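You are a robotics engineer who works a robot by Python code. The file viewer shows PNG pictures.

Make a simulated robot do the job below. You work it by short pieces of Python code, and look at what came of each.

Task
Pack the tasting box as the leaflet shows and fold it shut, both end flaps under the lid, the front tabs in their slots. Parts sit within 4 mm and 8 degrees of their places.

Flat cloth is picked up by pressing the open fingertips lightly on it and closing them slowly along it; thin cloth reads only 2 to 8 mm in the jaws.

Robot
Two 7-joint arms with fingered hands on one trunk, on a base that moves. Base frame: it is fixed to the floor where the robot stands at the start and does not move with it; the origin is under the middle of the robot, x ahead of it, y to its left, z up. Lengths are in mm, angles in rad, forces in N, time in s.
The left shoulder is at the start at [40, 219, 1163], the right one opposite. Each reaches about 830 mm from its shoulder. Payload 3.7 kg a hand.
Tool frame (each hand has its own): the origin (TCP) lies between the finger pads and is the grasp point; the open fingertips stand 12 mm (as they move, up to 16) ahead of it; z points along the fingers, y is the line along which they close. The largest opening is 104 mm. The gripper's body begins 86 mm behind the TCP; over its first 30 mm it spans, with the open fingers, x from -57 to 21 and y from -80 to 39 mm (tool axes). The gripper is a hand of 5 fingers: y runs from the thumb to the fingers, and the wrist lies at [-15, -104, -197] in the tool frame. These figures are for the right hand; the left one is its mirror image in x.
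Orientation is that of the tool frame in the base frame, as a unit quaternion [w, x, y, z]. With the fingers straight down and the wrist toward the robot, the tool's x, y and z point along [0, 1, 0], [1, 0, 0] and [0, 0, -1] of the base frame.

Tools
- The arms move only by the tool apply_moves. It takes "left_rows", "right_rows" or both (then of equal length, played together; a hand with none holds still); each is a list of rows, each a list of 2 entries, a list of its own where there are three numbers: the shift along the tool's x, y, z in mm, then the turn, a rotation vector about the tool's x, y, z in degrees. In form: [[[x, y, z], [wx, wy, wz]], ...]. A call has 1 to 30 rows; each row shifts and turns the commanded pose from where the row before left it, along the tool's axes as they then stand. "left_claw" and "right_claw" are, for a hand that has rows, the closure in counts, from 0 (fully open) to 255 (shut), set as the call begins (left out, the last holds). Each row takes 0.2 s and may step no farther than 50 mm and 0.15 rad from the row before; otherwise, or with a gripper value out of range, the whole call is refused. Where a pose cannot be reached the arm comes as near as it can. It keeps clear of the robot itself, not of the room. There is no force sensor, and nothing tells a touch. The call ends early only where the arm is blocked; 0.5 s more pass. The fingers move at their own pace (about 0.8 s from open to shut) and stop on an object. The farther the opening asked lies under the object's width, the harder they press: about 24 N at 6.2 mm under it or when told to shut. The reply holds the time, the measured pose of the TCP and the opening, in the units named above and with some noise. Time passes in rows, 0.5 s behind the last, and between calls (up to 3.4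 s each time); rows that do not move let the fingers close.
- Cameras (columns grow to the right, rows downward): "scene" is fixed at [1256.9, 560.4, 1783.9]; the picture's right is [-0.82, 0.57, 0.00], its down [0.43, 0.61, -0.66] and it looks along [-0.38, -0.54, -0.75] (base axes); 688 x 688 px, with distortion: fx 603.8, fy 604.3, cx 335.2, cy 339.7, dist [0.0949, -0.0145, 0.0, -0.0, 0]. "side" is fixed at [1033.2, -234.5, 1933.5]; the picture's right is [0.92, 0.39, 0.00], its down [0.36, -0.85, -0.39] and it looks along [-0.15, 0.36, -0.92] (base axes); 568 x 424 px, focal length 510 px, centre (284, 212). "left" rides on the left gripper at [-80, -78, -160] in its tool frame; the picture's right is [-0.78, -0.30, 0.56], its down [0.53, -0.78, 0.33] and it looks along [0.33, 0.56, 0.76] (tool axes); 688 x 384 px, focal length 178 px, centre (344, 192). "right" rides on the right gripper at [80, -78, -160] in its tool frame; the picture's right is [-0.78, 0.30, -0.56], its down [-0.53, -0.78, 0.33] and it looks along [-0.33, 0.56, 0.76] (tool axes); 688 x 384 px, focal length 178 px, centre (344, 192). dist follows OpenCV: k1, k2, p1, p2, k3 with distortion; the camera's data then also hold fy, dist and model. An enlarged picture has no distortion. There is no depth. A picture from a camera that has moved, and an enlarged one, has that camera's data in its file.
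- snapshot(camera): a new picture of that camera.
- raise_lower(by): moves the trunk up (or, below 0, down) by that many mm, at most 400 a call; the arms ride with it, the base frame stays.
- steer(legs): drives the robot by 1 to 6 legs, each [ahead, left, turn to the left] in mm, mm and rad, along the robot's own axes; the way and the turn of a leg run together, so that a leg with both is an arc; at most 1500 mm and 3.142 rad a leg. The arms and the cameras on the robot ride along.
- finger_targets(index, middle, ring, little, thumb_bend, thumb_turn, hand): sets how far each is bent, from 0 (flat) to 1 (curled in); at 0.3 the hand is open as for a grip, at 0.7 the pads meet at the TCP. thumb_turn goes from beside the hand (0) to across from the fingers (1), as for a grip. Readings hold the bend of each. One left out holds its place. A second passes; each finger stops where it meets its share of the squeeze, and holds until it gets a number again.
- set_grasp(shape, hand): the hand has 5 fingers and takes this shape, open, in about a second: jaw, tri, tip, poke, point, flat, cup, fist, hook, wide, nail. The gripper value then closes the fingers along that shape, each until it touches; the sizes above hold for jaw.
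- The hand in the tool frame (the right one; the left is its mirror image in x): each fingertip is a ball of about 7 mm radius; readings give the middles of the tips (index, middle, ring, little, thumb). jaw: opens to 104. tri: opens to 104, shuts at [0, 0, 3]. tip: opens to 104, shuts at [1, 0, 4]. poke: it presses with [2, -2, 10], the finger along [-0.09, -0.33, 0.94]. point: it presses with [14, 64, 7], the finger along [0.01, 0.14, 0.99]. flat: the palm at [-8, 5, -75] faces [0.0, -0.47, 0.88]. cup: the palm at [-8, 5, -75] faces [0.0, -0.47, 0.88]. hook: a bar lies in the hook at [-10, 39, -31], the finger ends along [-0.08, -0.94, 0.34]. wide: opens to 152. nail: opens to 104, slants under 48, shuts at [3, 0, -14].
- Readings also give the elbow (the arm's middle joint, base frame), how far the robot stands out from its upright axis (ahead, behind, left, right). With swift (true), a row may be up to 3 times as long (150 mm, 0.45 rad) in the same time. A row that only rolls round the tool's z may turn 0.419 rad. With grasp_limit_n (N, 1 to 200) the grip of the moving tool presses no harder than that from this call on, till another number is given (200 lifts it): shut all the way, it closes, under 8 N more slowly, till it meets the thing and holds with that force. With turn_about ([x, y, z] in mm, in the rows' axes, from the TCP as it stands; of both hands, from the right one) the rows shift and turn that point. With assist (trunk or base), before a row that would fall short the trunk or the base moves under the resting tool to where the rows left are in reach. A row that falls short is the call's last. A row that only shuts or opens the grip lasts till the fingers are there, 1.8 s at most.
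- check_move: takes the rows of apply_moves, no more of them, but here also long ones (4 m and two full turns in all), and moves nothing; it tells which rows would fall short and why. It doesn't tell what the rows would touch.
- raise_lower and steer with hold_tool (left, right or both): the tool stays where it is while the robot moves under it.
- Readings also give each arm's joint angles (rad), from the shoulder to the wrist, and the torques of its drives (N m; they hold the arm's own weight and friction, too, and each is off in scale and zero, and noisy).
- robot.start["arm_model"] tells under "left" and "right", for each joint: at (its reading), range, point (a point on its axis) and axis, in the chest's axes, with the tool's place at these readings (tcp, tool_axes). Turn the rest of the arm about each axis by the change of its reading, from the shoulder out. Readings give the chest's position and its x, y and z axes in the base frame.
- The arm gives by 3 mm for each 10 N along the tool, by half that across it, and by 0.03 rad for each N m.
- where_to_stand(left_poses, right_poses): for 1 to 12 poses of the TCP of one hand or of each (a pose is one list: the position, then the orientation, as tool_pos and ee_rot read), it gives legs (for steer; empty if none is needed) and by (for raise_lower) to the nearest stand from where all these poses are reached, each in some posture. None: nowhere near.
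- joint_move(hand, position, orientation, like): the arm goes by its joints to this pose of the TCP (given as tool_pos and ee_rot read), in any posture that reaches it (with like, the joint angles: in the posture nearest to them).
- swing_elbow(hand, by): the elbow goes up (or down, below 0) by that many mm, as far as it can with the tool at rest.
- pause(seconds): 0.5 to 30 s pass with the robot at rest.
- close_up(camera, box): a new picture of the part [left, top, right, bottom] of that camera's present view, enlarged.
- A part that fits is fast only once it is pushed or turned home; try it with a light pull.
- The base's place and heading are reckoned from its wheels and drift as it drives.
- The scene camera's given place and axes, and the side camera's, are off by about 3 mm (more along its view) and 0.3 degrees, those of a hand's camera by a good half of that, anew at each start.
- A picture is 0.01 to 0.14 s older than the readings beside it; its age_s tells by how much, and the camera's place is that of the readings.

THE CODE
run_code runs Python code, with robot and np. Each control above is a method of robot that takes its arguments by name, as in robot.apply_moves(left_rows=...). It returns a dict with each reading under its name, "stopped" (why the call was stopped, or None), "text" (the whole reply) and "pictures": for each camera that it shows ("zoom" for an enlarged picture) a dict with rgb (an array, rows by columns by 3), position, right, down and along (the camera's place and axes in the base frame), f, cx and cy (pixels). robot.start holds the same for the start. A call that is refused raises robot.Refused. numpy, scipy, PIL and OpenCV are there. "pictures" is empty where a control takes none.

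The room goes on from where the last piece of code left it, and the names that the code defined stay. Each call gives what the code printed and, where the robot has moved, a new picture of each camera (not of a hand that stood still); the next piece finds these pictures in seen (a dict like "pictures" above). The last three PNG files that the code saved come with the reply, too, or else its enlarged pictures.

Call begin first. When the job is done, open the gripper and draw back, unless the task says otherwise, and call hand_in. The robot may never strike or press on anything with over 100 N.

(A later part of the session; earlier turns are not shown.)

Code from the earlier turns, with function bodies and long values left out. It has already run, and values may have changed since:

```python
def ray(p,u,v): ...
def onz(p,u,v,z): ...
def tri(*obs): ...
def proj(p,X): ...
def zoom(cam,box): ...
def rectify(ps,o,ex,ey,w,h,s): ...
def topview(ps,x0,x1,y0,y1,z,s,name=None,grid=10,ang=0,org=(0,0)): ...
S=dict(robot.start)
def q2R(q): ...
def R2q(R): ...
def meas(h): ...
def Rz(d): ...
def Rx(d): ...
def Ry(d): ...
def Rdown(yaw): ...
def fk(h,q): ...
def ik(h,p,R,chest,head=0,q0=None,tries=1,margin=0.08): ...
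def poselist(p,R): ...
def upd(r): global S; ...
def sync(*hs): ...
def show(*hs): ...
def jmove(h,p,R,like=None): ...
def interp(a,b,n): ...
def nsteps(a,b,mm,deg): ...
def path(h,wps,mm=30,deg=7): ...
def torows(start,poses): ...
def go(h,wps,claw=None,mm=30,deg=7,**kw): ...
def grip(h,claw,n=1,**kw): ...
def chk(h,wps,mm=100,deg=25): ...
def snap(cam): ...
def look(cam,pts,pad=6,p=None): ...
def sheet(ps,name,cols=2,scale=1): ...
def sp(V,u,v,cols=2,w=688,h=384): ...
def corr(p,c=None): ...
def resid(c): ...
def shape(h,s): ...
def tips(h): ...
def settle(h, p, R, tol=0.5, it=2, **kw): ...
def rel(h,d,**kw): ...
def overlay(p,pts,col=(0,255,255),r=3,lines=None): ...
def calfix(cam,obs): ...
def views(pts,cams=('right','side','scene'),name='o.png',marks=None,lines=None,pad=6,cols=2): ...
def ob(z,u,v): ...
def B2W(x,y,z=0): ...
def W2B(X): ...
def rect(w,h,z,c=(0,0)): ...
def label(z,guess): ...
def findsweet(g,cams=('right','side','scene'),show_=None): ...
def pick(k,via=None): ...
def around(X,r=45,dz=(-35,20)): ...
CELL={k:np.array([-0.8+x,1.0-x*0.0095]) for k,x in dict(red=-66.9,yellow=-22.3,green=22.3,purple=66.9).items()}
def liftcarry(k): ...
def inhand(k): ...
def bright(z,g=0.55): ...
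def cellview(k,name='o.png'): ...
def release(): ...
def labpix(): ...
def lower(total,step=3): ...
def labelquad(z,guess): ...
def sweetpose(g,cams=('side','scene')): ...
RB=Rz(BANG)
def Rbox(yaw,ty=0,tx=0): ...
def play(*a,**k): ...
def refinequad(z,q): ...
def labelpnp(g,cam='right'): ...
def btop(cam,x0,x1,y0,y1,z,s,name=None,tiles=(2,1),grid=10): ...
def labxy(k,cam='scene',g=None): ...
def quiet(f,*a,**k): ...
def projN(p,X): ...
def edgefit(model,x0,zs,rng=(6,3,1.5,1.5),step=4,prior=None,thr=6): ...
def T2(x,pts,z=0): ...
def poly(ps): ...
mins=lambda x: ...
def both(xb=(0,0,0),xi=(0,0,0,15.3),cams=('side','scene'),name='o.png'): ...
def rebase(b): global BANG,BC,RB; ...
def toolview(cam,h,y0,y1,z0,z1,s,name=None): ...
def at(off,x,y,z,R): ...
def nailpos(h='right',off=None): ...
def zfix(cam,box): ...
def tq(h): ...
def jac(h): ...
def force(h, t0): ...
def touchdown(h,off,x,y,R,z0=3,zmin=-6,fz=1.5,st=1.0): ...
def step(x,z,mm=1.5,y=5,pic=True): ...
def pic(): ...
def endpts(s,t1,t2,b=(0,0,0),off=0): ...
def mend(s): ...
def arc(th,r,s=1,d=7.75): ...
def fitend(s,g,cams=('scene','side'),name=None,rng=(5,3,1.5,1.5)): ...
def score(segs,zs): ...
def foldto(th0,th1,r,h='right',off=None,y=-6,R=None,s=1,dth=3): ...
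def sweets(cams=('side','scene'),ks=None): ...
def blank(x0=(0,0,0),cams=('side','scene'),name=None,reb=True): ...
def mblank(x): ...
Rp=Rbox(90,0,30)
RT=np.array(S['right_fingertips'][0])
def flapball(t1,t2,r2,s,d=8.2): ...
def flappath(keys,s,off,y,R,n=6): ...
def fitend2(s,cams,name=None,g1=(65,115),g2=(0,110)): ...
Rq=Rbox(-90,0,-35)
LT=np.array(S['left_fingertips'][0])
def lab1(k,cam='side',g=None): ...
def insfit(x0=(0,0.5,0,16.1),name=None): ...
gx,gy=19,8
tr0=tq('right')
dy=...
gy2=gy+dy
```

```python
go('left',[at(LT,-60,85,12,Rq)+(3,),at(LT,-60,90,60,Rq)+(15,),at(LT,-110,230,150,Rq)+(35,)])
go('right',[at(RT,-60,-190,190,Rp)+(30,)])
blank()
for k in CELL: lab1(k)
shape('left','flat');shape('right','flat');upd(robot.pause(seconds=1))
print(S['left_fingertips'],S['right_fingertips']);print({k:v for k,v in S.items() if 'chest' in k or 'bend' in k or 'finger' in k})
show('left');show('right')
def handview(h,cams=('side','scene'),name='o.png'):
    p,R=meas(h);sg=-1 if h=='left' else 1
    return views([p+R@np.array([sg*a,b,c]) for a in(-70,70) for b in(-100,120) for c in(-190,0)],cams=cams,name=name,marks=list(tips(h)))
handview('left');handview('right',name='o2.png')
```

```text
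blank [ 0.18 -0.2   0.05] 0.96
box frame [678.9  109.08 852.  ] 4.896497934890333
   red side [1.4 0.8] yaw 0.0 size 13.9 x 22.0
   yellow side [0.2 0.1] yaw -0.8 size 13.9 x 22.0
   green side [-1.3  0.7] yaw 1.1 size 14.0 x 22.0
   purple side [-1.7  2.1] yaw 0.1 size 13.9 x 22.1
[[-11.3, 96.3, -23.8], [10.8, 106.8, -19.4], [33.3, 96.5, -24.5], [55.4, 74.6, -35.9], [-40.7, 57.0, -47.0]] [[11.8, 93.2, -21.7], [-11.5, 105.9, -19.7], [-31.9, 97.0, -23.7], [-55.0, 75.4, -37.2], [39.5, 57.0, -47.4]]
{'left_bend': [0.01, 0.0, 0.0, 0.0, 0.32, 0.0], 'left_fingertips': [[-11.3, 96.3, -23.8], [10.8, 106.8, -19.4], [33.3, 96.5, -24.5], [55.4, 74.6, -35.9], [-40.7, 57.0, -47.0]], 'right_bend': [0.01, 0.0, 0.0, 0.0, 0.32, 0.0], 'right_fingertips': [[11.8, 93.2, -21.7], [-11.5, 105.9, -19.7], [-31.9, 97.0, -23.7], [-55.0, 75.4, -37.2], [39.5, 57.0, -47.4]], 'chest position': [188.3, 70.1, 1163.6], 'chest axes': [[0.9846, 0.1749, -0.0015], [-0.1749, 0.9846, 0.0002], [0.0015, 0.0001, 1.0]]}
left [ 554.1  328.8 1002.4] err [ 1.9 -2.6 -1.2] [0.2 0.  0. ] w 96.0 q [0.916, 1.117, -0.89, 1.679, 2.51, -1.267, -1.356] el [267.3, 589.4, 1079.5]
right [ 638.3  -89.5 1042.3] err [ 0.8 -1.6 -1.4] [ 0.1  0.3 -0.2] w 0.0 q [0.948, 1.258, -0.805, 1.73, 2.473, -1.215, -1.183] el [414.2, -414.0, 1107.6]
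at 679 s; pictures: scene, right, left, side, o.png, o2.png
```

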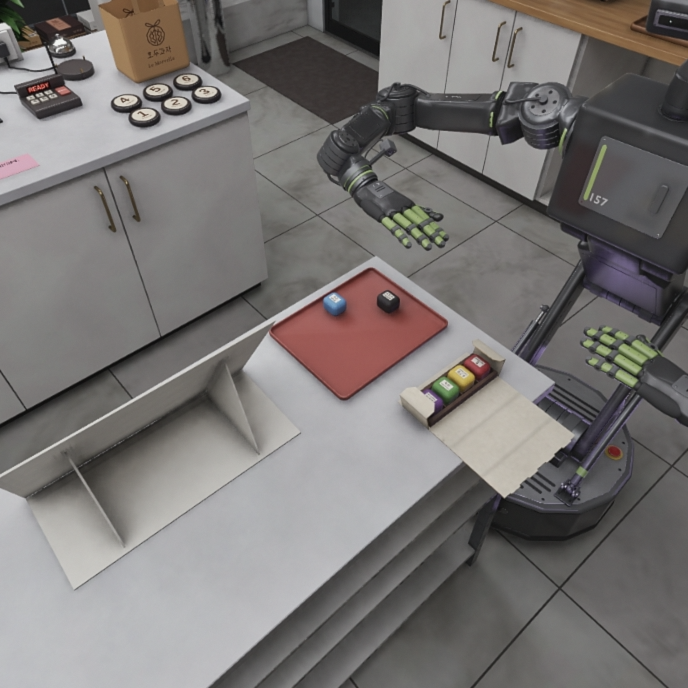

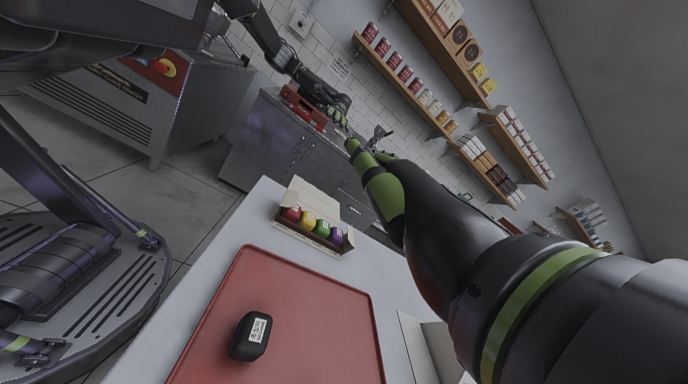

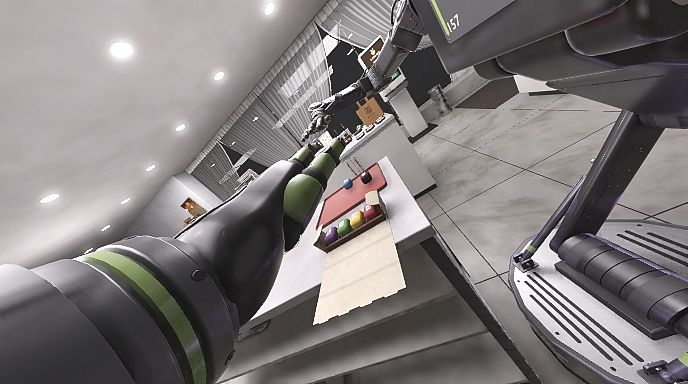

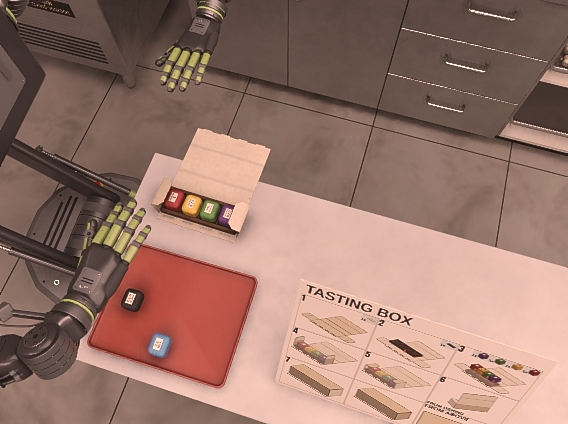

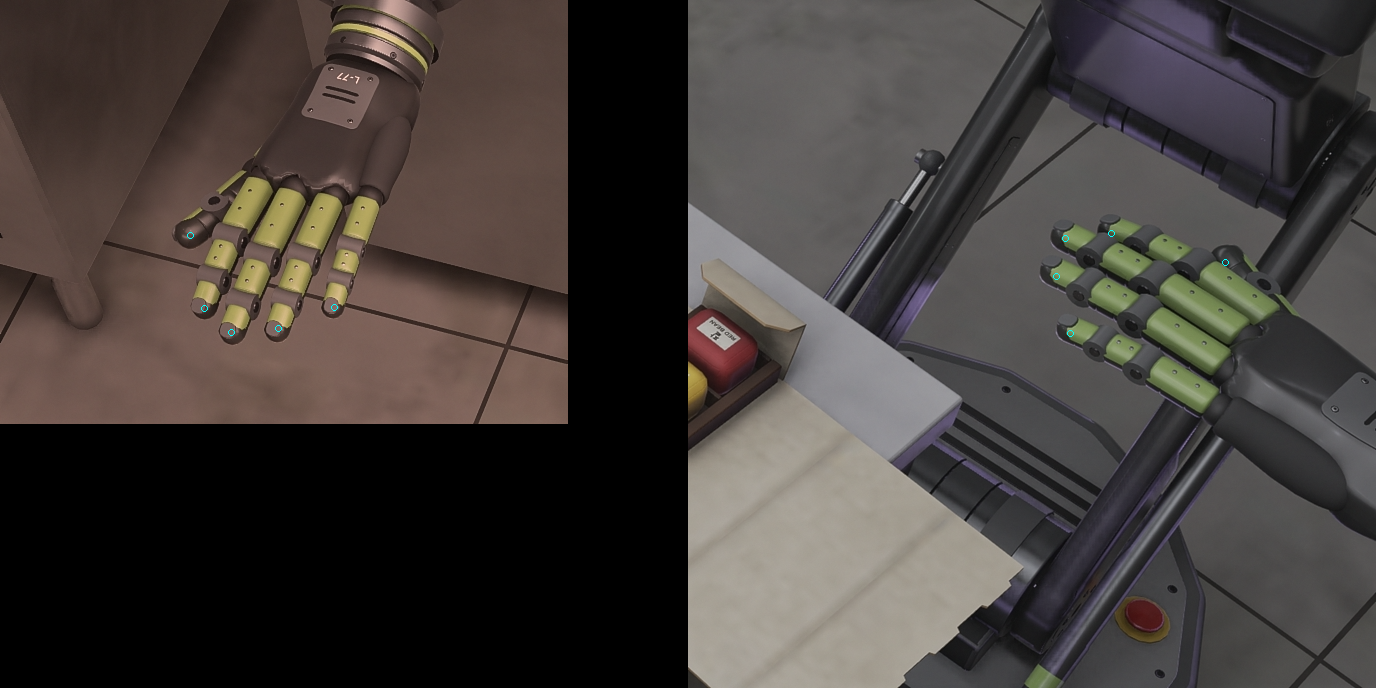

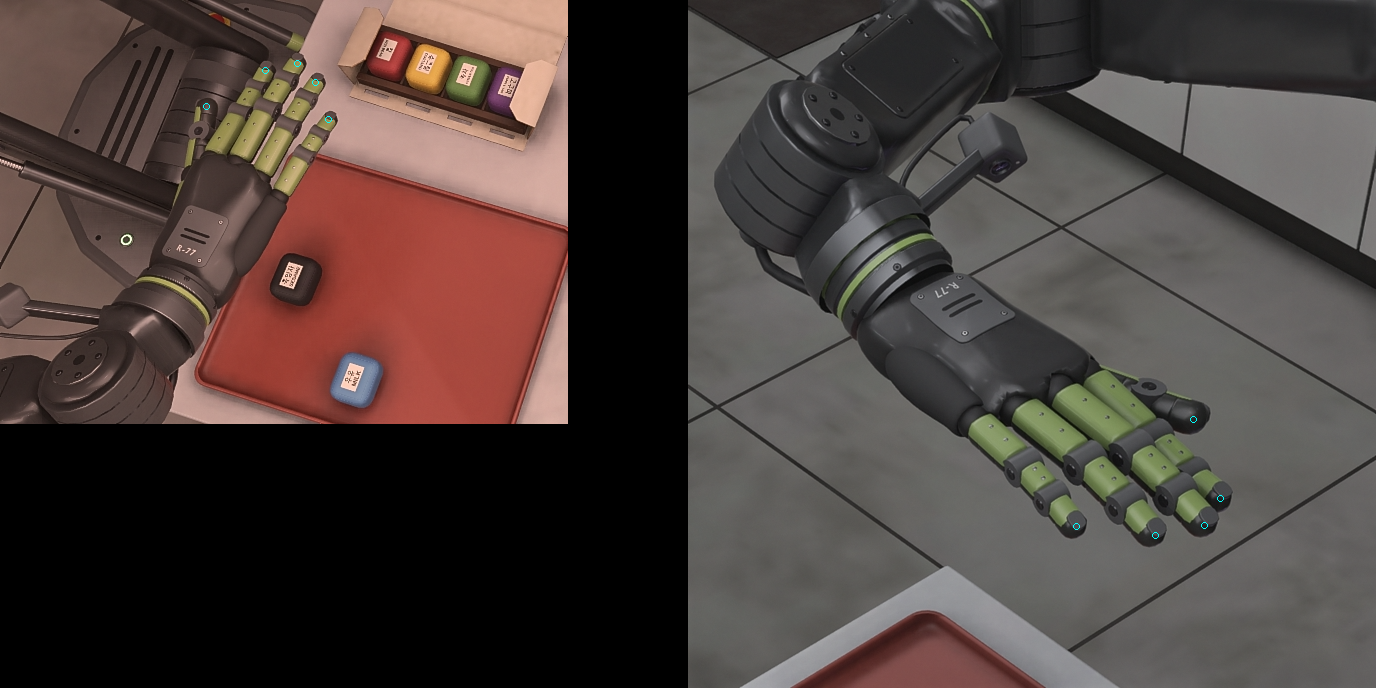

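```python
def Rh(yaw,t): return RB@Rz(yaw)@Ry(-t)@Rdown(0)
print(np.round(Rh(90,30)-Rbox(90,0,30),2).max())
LM=(10.8,106.8,-19.4);RM=(-11.5,105.9,-19.7)
H0=np.array([36.2,-1.0]);LB,LL,LF=50.2,72.3,48.3
def uu(a): a=np.radians(a);return np.array([np.cos(a),np.sin(a)])
def nn(a): a=np.radians(a);return np.array([np.sin(a),-np.cos(a)])
def lidball(b,l,r,d=8.2): return H0+LB*uu(b)+r*uu(b+l)+d*nn(b+l)
def frontball(b,l,f,r,d=8.2): return H0+LB*uu(b)+LL*uu(b+l)+r*uu(b+l+f)+d*nn(b+l+f)
def lidpath(keys,x,yaw,off=LM,n=5):
    ps=[]
    for k0,k1 in zip(keys[:-1],keys[1:]):
        for t in np.linspace(0,1,n+1)[1:]:
            k=np.array(k0)*(1-t)+np.array(k1)*t;y,z=lidball(*k[:3]);ps.append(at(off,x,y,z,Rh(yaw,28-k[3])))
    return ps
KL=[(0,0,65,-15),(25,14,65,-8),(60,14,65,3),(88,15,65,10),(89,40,62,14),(89,58,60,17),(89,88,56,20)]
RF=Rh(90,8)
chk('right',[at(RM,-22,-60,110,RF),at(RM,-22,-4,60,RF),at(RM,-22,-4,40,RF)])
for yaw in (-65,-55):
    chk('left',[at(LM,-60,270,60,Rh(yaw,35)),at(LM,-50,245,-40,Rh(yaw,43)),at(LM,-10,151,-25,Rh(yaw,43))]+lidpath(KL,-10,yaw,n=1))
```

```text
0.0
every row is in reach
right fingertips at the last pose, as now bent (base frame): [[638.0, 88.0, 893.0], [659.0, 103.0, 894.0], [680.0, 95.0, 896.0], [705.0, 75.0, 906.0], [612.0, 47.0, 913.0]]
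every row is in reach
left fingertips at the last pose, as now bent (base frame): [[646.0, 88.0, 914.0], [671.0, 90.0, 911.0], [685.0, 109.0, 914.0], [692.0, 140.0, 923.0], [600.0, 109.0, 932.0]]
every row is in reach
left fingertips at the last pose, as now bent (base frame): [[647.0, 83.0, 915.0], [671.0, 89.0, 911.0], [682.0, 111.0, 915.0], [683.0, 143.0, 924.0], [597.0, 96.0, 932.0]]
at 679 s; pictures: scene, side
```

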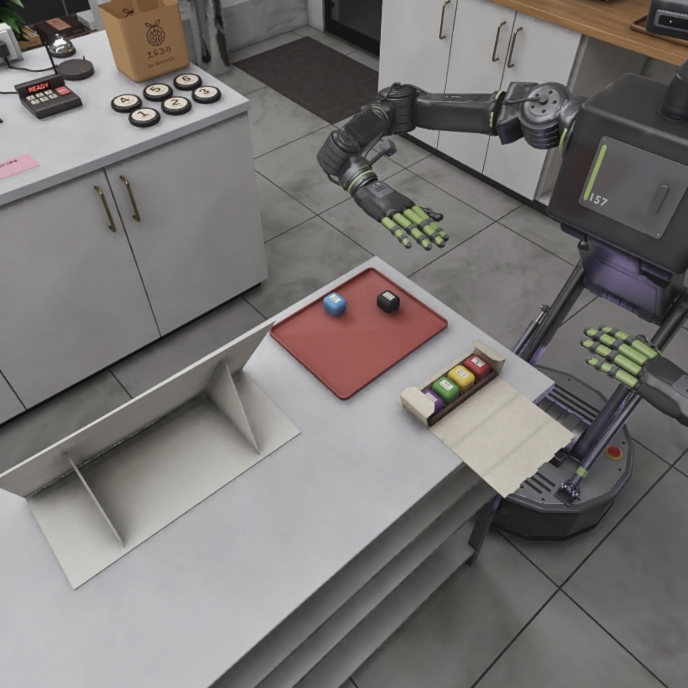

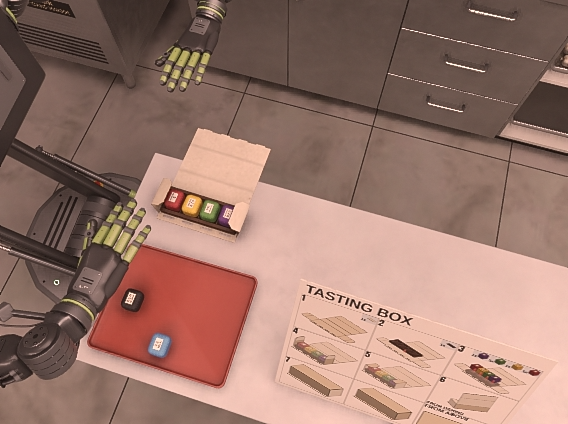

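```python
upd(robot.pause(seconds=1));print(S['left_fingertips'],S['right_fingertips'])
RM=tuple(S['right_fingertips'][1]);LM=tuple(S['left_fingertips'][1])
go('right',[at(RM,-22,-60,120,RF)+(30,),at(RM,-22,1,70,RF)+(20,),at(RM,-22,1,50,RF)+(6,)])
tr0=tq('right')
for z in (45,43,41.5,40,38.5,37,35.5,34):
    go('right',[at(RM,-22,1,z,RF)+(2,)]);f=force('right',tr0);print(z,f,nailpos('right',RM),S['right_fingertips'][1])
    if f[2]>5.5: break
rz=z
BX=[B2W(-110,-50,0),B2W(-110,50,70),B2W(110,-50,0),B2W(110,50,70),B2W(110,50,0),B2W(-110,-50,70)]
V=views(BX,cams=('right','side','scene'),marks=list(tips('right')))
```

```text
[[-11.3, 96.3, -23.8], [10.8, 106.8, -19.4], [33.3, 96.5, -24.5], [55.4, 74.6, -35.9], [-40.6, 57.0, -46.6]] [[11.8, 93.2, -21.7], [-11.5, 105.9, -19.7], [-31.9, 97.0, -23.7], [-55.0, 75.4, -37.2], [41.0, 55.8, -46.7]]
45 [-0.15  0.03  0.99] [-21.74   0.53  46.68] [-11.5, 105.9, -19.7]
43 [0.04 0.47 0.29] [-21.32   2.51  43.36] [-11.5, 105.9, -19.7]
41.5 [ 0.25 -0.46  1.19] [-21.16   1.02  42.59] [-11.5, 105.9, -19.7]
40 [0.51 1.66 1.82] [-21.37   1.43  41.91] [-10.4, 106.6, -20.5]
38.5 [0.5  0.67 3.01] [-20.55   1.52  41.41] [-10.4, 106.6, -20.5]
37 [0.82 0.84 3.05] [-22.13   1.12  40.6 ] [-9.9, 107.5, -21.1]
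35.5 [0.88 1.16 3.77] [-21.53   1.69  40.72] [-11.8, 107.1, -21.1]
34 [0.39 0.58 5.36] [-22.01   1.39  38.04] [-10.8, 108.0, -20.8]
at 689 s; pictures: scene, right, side, o.png
```

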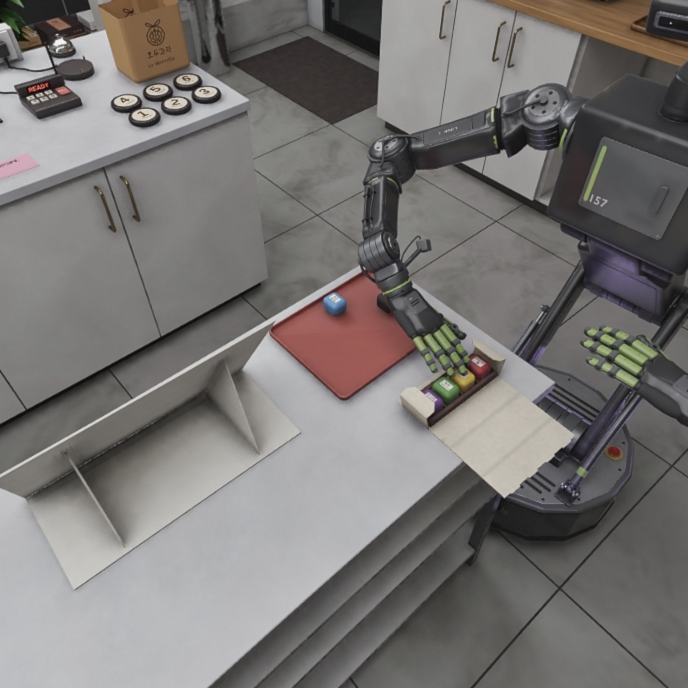

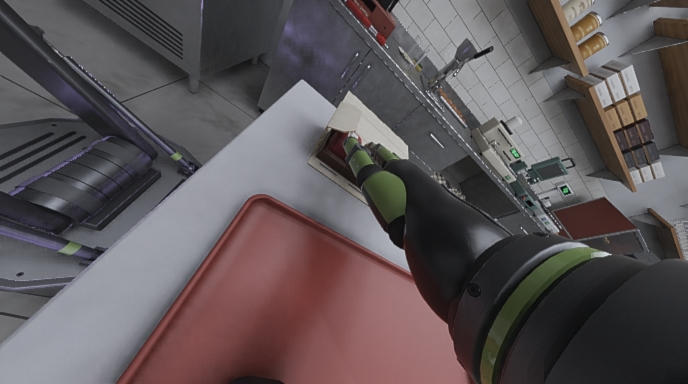

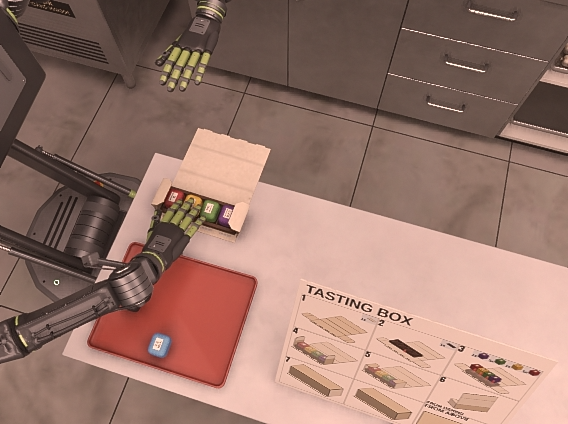

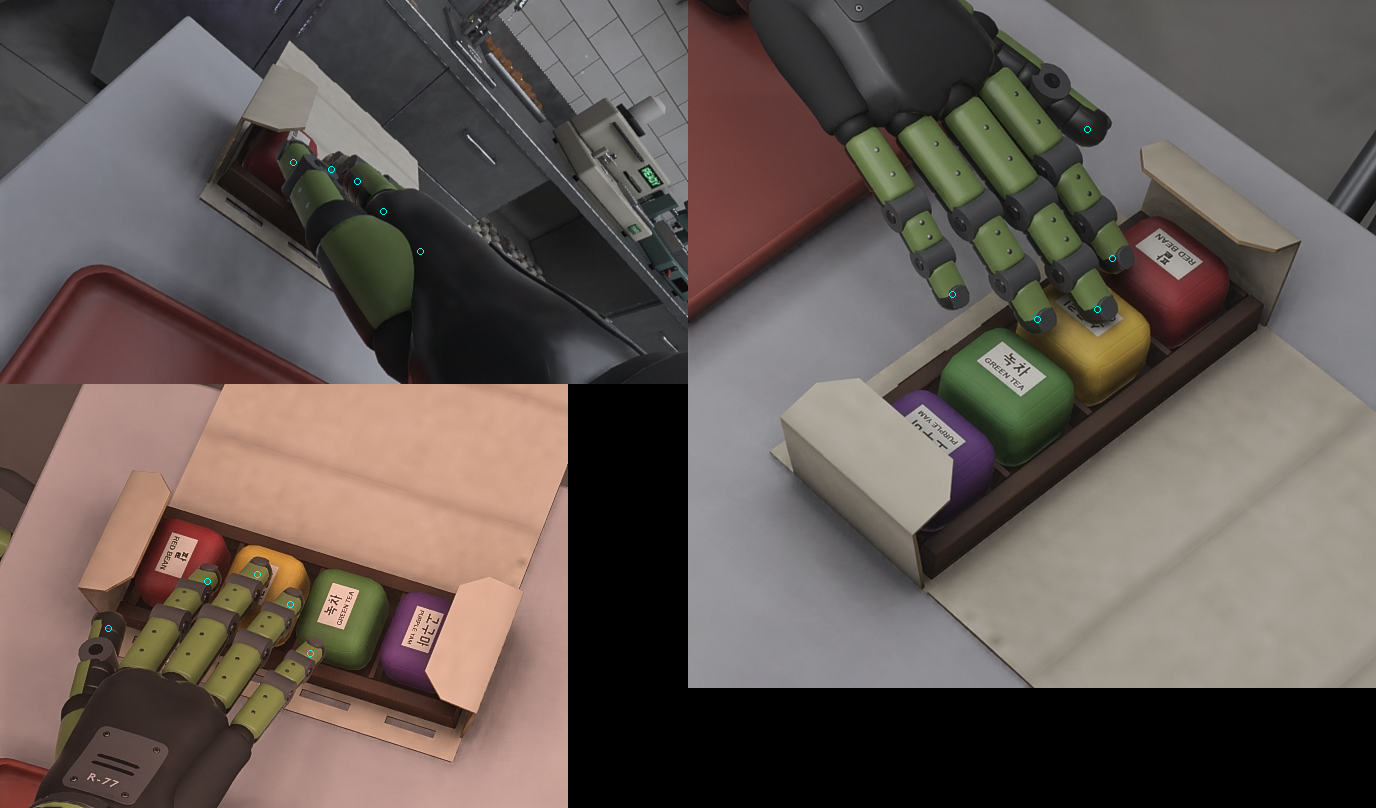

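```python
YW=-65
go('left',[at(LM,-60,270,60,Rh(YW,35))+(30,),at(LM,-50,250,-40,Rh(YW,43))+(25,)])
show('left')
go('left',[at(LM,-10,155,-27,Rh(YW,43))+(15,)])
tl0=tq('left');show('left');print(force('right',tr0))
V=views([B2W(-110,100,0),B2W(-110,260,-60),B2W(110,100,0),B2W(110,260,-60),B2W(-110,260,20)],cams=('left','side','scene'),marks=list(tips('left')))
```

```text
left [565.9 403.6 724.9] err [-0.1 -1.2 -0.1] [-0.   0.1 -0. ] w 96.0 q [0.271, 0.773, -0.534, 1.025, 2.473, -1.236, -2.012] el [227.5, 518.9, 940.4]
left [614.6 313.  737. ] err [ 0.6 -0.5 -1. ] [0.2 0.2 0.1] w 96.0 q [0.318, 0.658, -0.585, 1.187, 2.344, -1.011, -1.866] el [250.1, 489.9, 924.9]
[0.35 3.34 6.5 ]
at 694 s; pictures: scene, left, side, o.png
```

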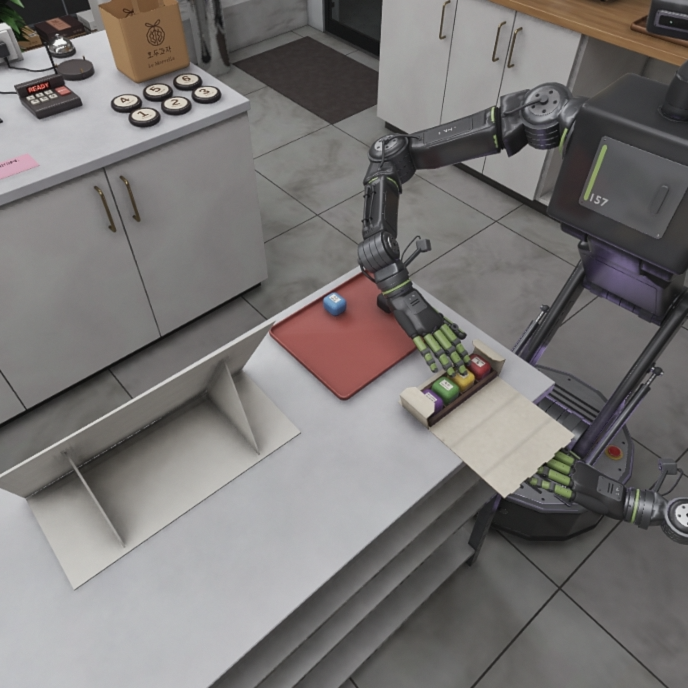

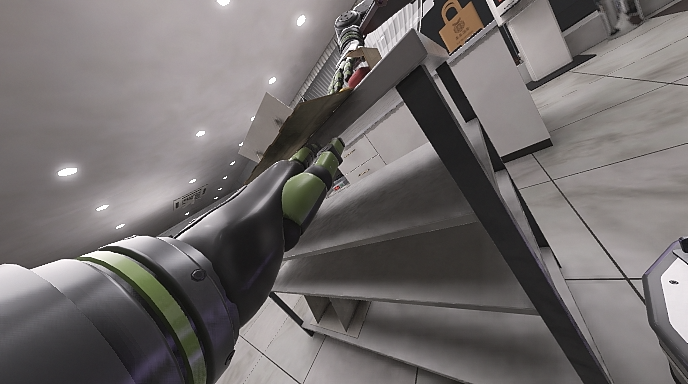

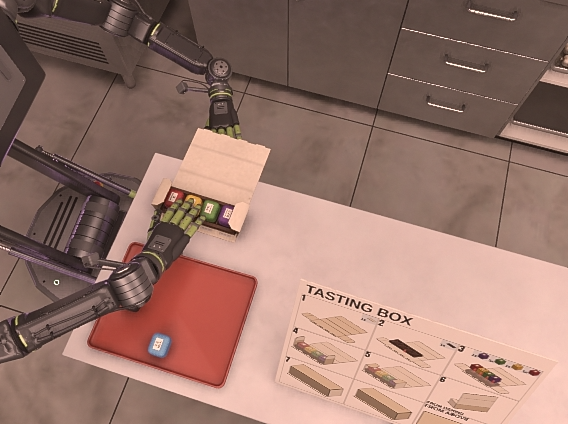

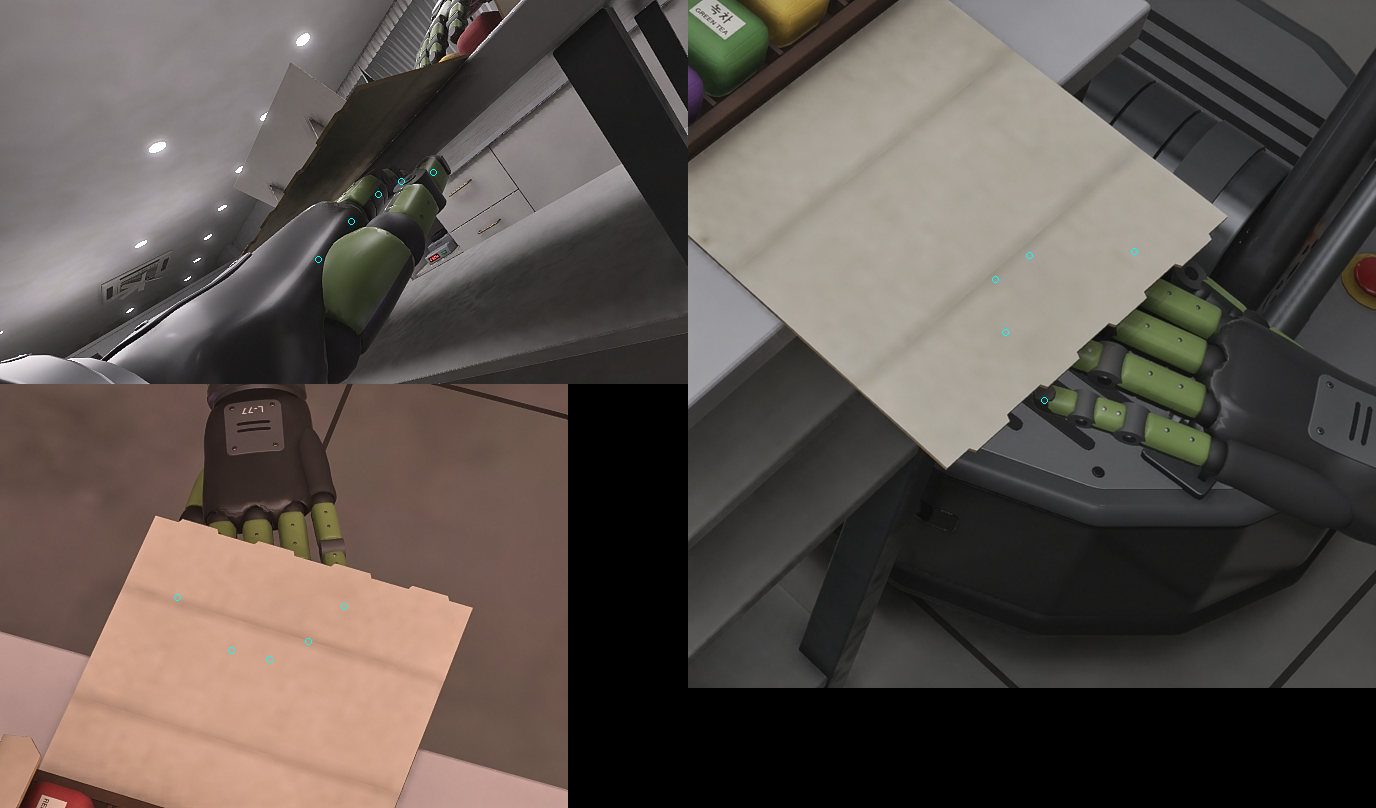

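```python
def chain(b,l,f):
    p1=H0+LB*uu(b);p2=p1+LL*uu(b+l);p3=p2+LF*uu(b+l+f);p4=p2+(LF+2.7)*uu(b+l+f);return [H0,p1,p2,p3,p4]
def mchain(x):
    P=chain(*x[3:6]);o=poly(T2(x[:3],[(-95.3,-34,0),(-95.3,-46.8,0),(95.3,-46.8,0),(95.3,-34,0)]))
    for s in(-1,1): o+=poly(T2(x[:3],[(s*95.3,p[0],p[1]) for p in P[:4]]))
    for c in(-69,-23,23,69): o+=poly(T2(x[:3],[(c-11,*P[4]),(c+11,*P[4])]))
    for a,b in[(-95.3,-82),(-56,-36),(-10,10),(36,56),(82,95.3)]: o+=poly(T2(x[:3],[(a,*P[3]),(b,*P[3])]))
    return o
def fitchain(x0,cams=('side','scene'),name='c.png',rng=(10,6,3,1.5,1.5),reb=False):
    P=chain(*x0[3:6]);pts=[B2W(s*105,p[0],p[1]) for p in P+[(-50,0)] for s in(-1,1)]
    zs=[look(c,pts,10) for c in cams]
    x,e=edgefit(mchain,x0,zs,rng=rng,prior=(3,3,2,30,30,30));print('chain',x,e)
    if name: sheet([overlay(bright(z,.8),[],lines=[list(s) for s in mchain(x)]) for z in zs],name)
    if reb: rebase(x[:3]);x[:3]=0
    return x
go('left',[at(LM,-10,152,-12,Rh(YW,43))+(5,)]+lidpath(KL[:3],-10,YW,n=9))
print(nailpos('left',LM),force('left',tl0),force('right',tr0))
xc=fitchain((0,0,0,60,14,0))
```

```text
[-10.24  85.51 100.88] [-6.8   2.27  0.23] [0.86 2.7  6.73]
chain [-0.38 -0.   -0.14 62.79 10.14 -0.65] 0.87
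at 699 s; pictures: scene, left, side, c.png
```

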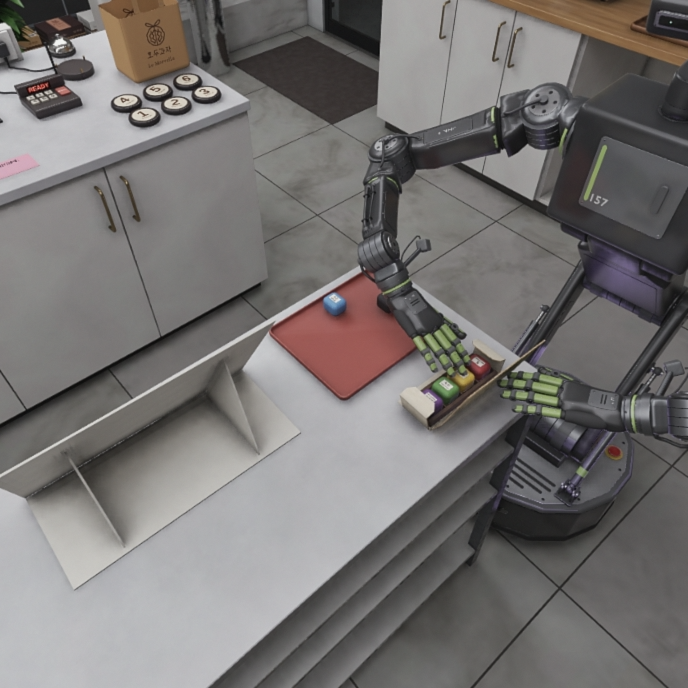

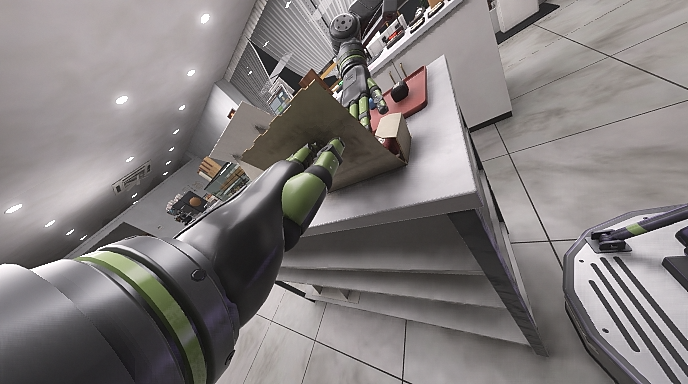

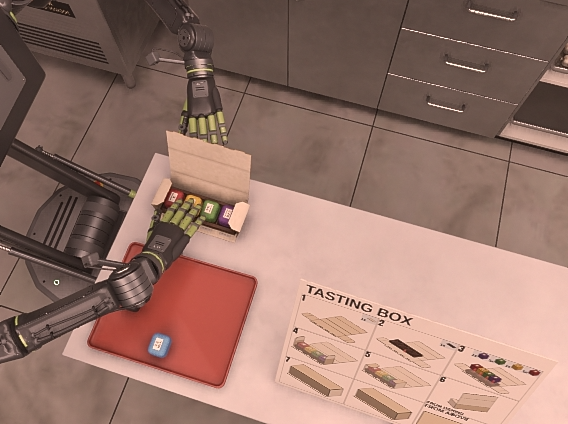

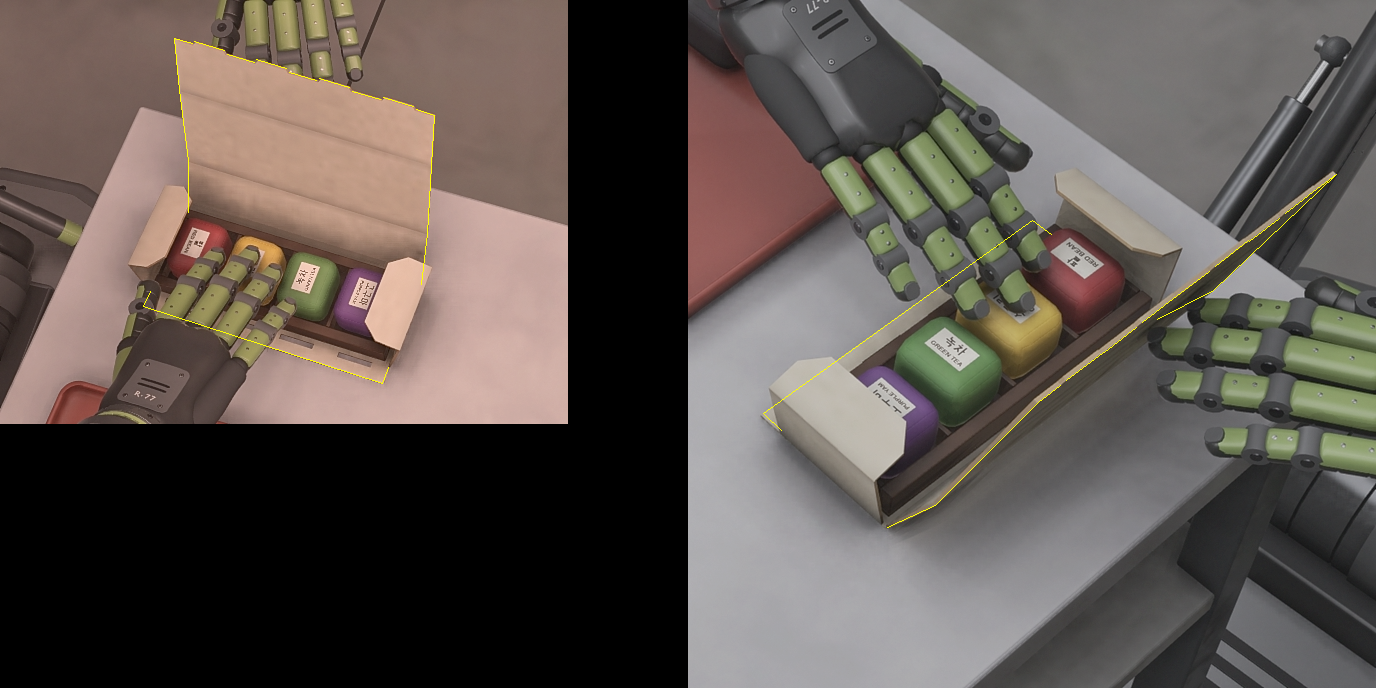

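```python
go('left',lidpath([KL[2],(89,12,65,10),(89,25,64,12)],-10,YW,n=7))
print(nailpos('left',LM),force('right',tr0))
xc=fitchain((0,0,0,89,25,0))
V=views(BX,cams=('left',))
```

```text
[ -9.53  18.59 109.92] [0.91 2.34 7.41]
chain [ 0.54 -0.17 -0.05 92.25 19.76  1.73] 0.75
at 702 s; pictures: scene, left, side, c.png, o.png
```

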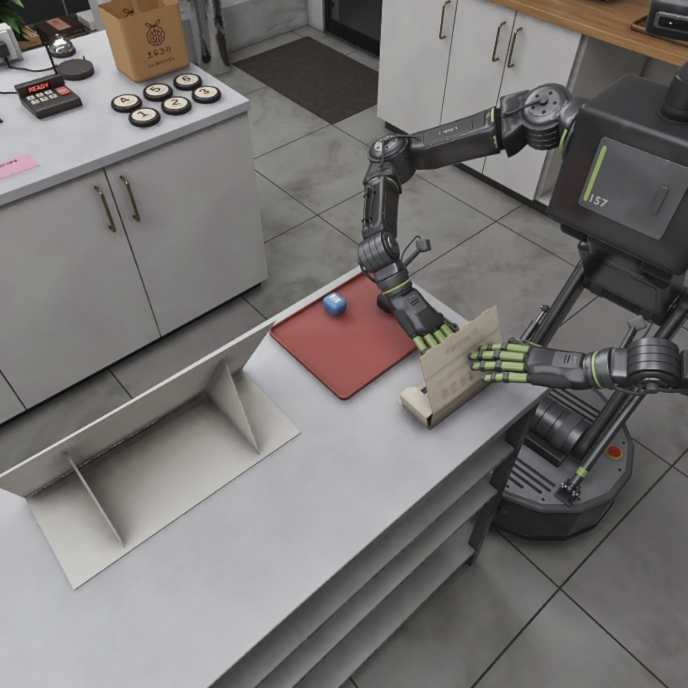

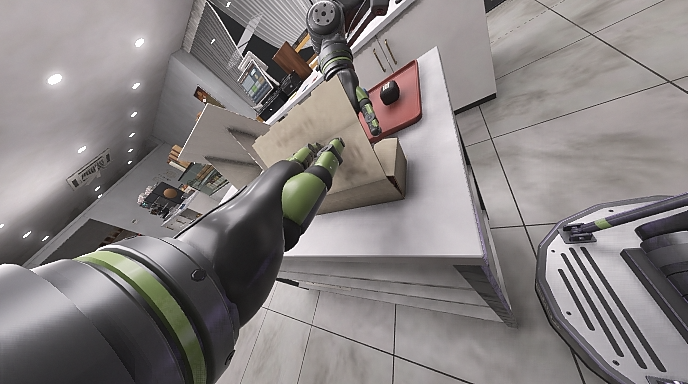

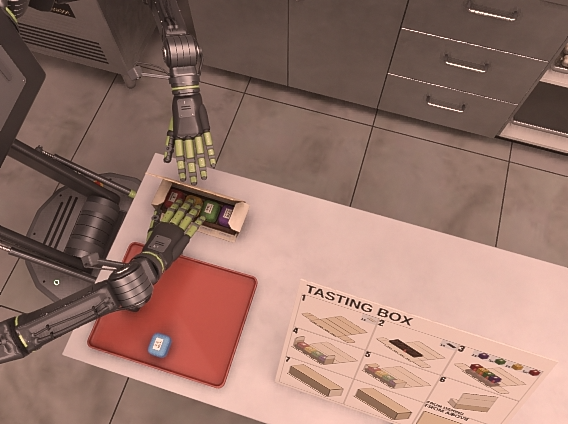

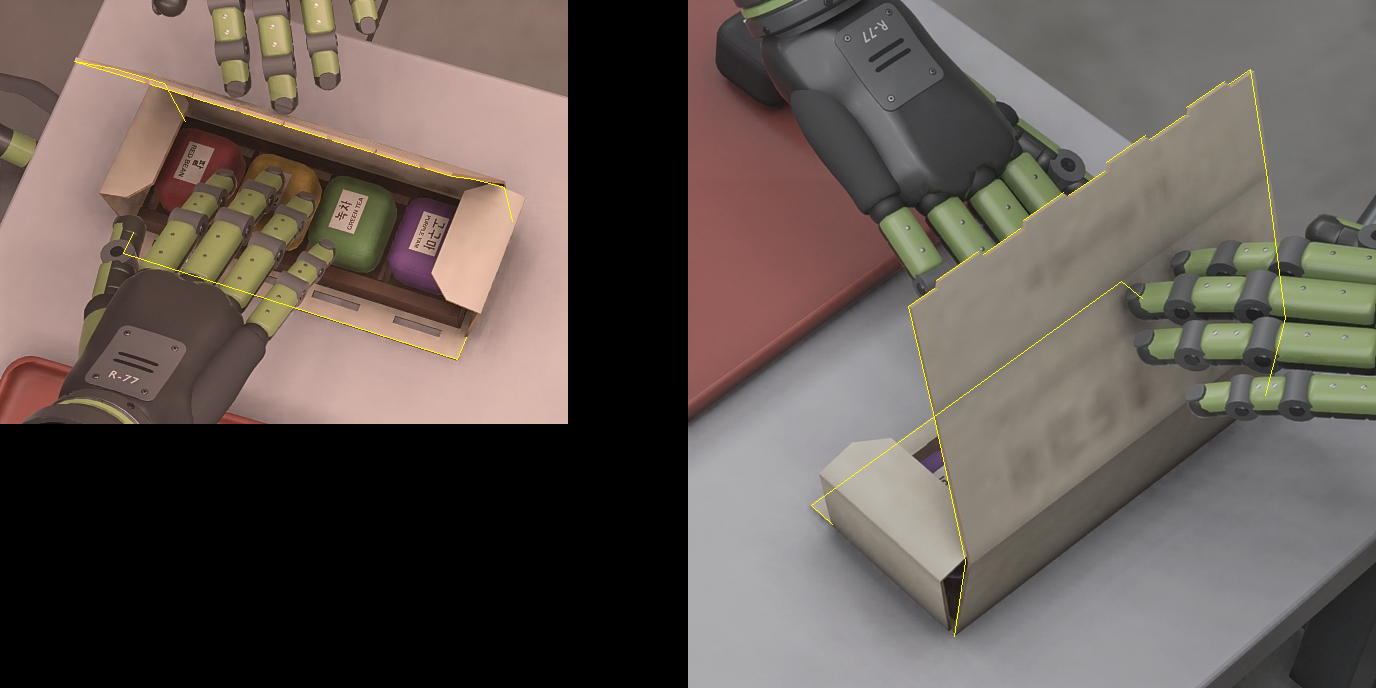

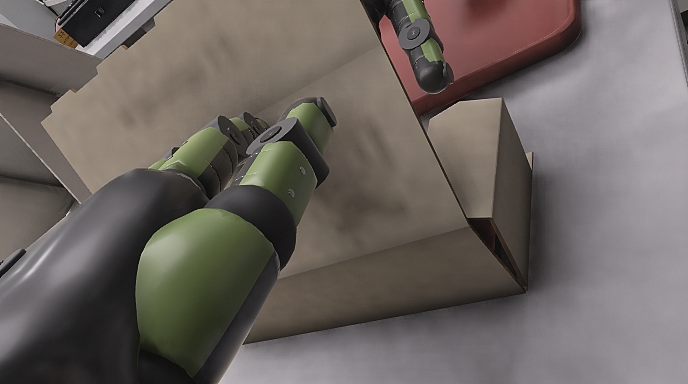

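```python
for k in ('green','purple'):
    try: lab1(k)
    except Exception as e: print(k,e)
go('left',lidpath([(89,25,64,12),(89,42,63,15),(89,58,61,18)],-10,YW,n=6))
print(nailpos('left',LM),force('right',tr0))
xc=fitchain((0,0,0,90,55,0))
V=views(BX,cams=('left','right'))
```

```text
green side [-1.2  0.4] yaw 1.0 size 14.0 x 21.9
   purple side [-1.7  1.8] yaw -0.1 size 13.9 x 22.0
[-10.3   -9.76  88.6 ] [0.73 2.53 6.82]
chain [-0.63 -0.05 -0.2  88.44 57.03 -0.21] 0.83
at 705 s; pictures: scene, left, side, c.png, o.png
```

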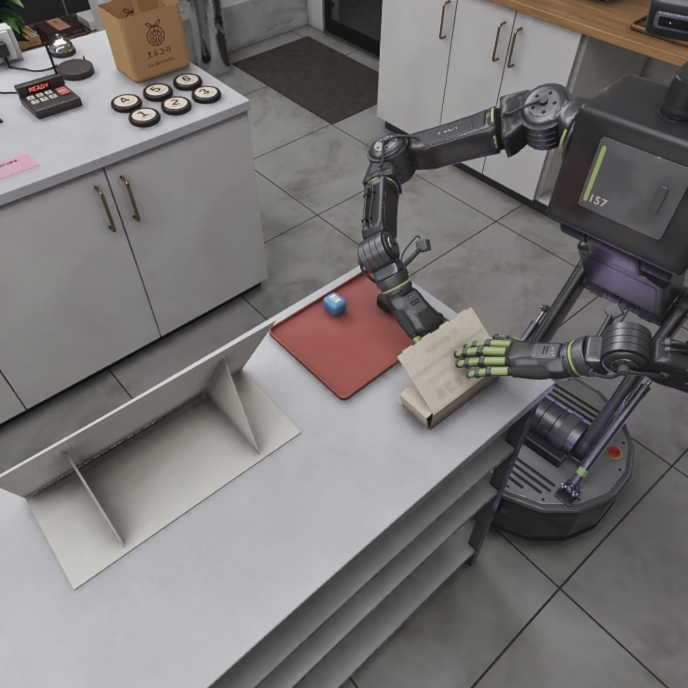

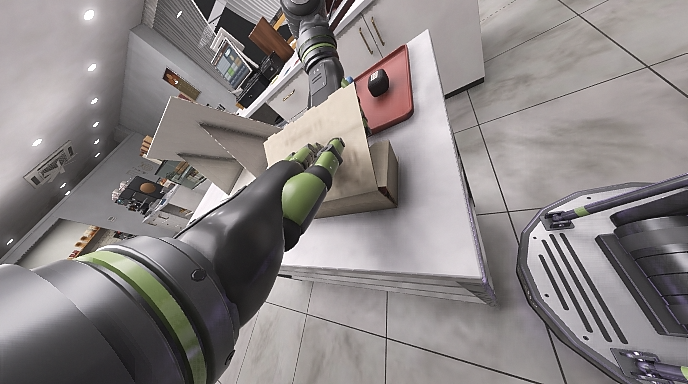

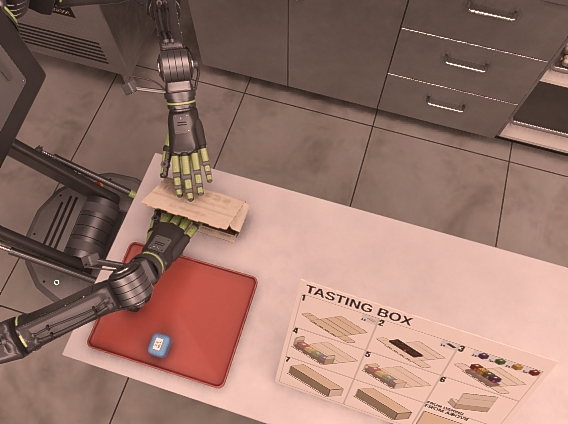

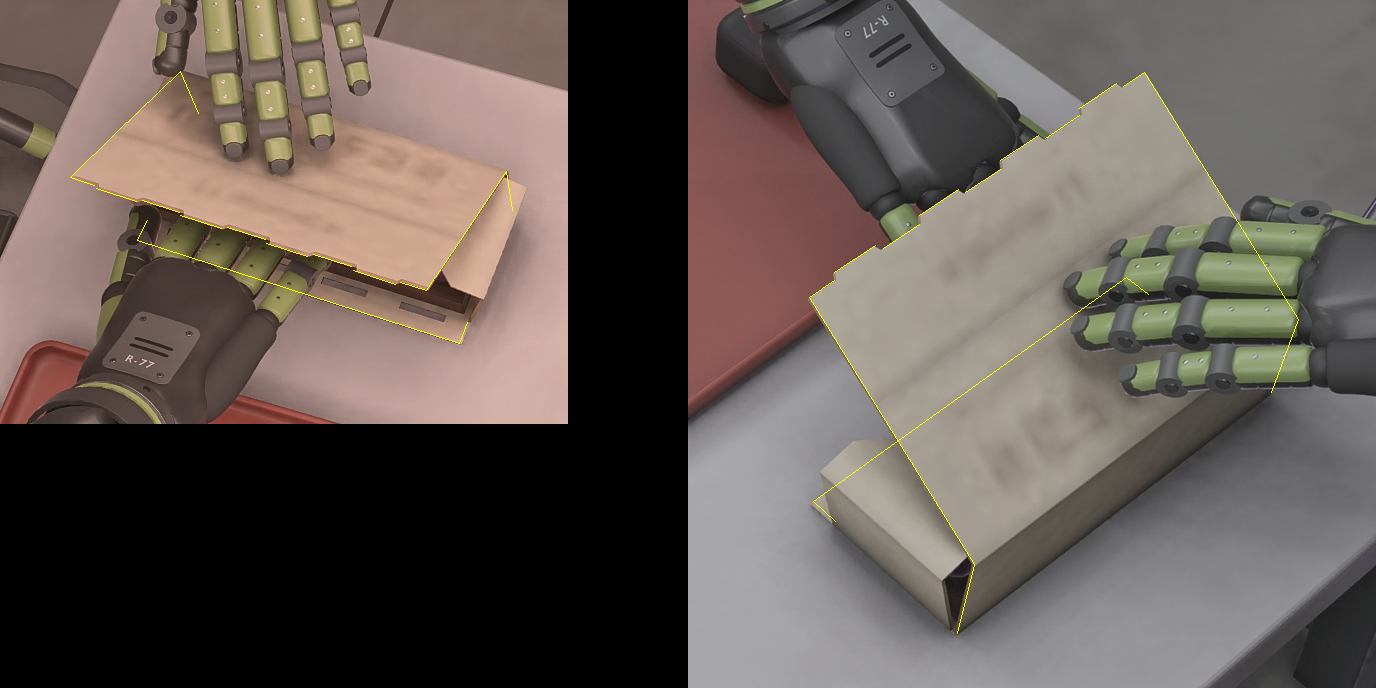

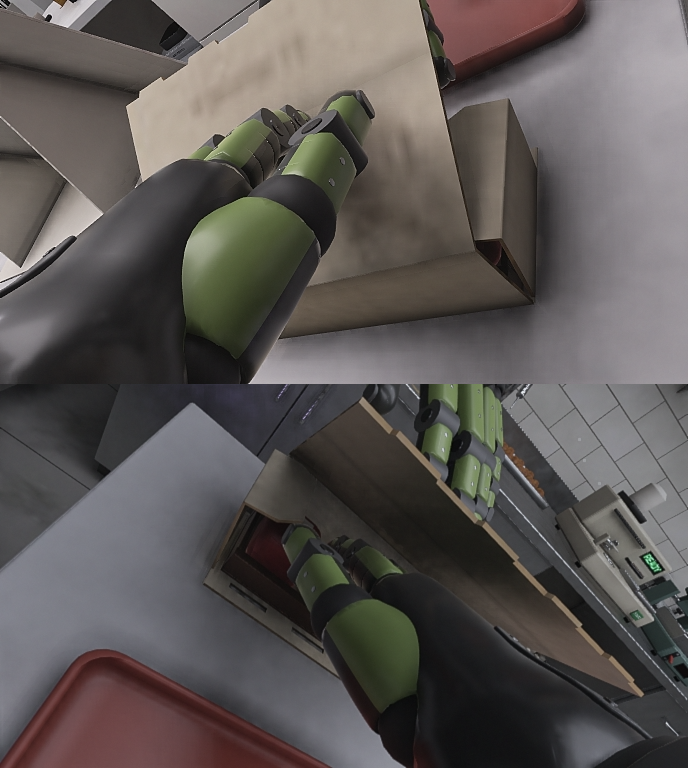

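```python
go('left',lidpath([(89,58,61,18),(89,65,60,19)],-10,YW,n=3))
go('right',[at(RM,-22,1,47,RF)+(2.5,),at(RM,-22,-30,48,RF)+(6,),at(RM,-22,-125,50,RF)+(15,)])
xc=fitchain((0,0,0,89,65,0))
V=views(BX,cams=('left','right'))
```

```text
chain [ 0.04 -0.2  -0.05 88.26 65.08 -0.71] 0.86
at 711 s; pictures: scene, right, left, side, c.png, o.png
```

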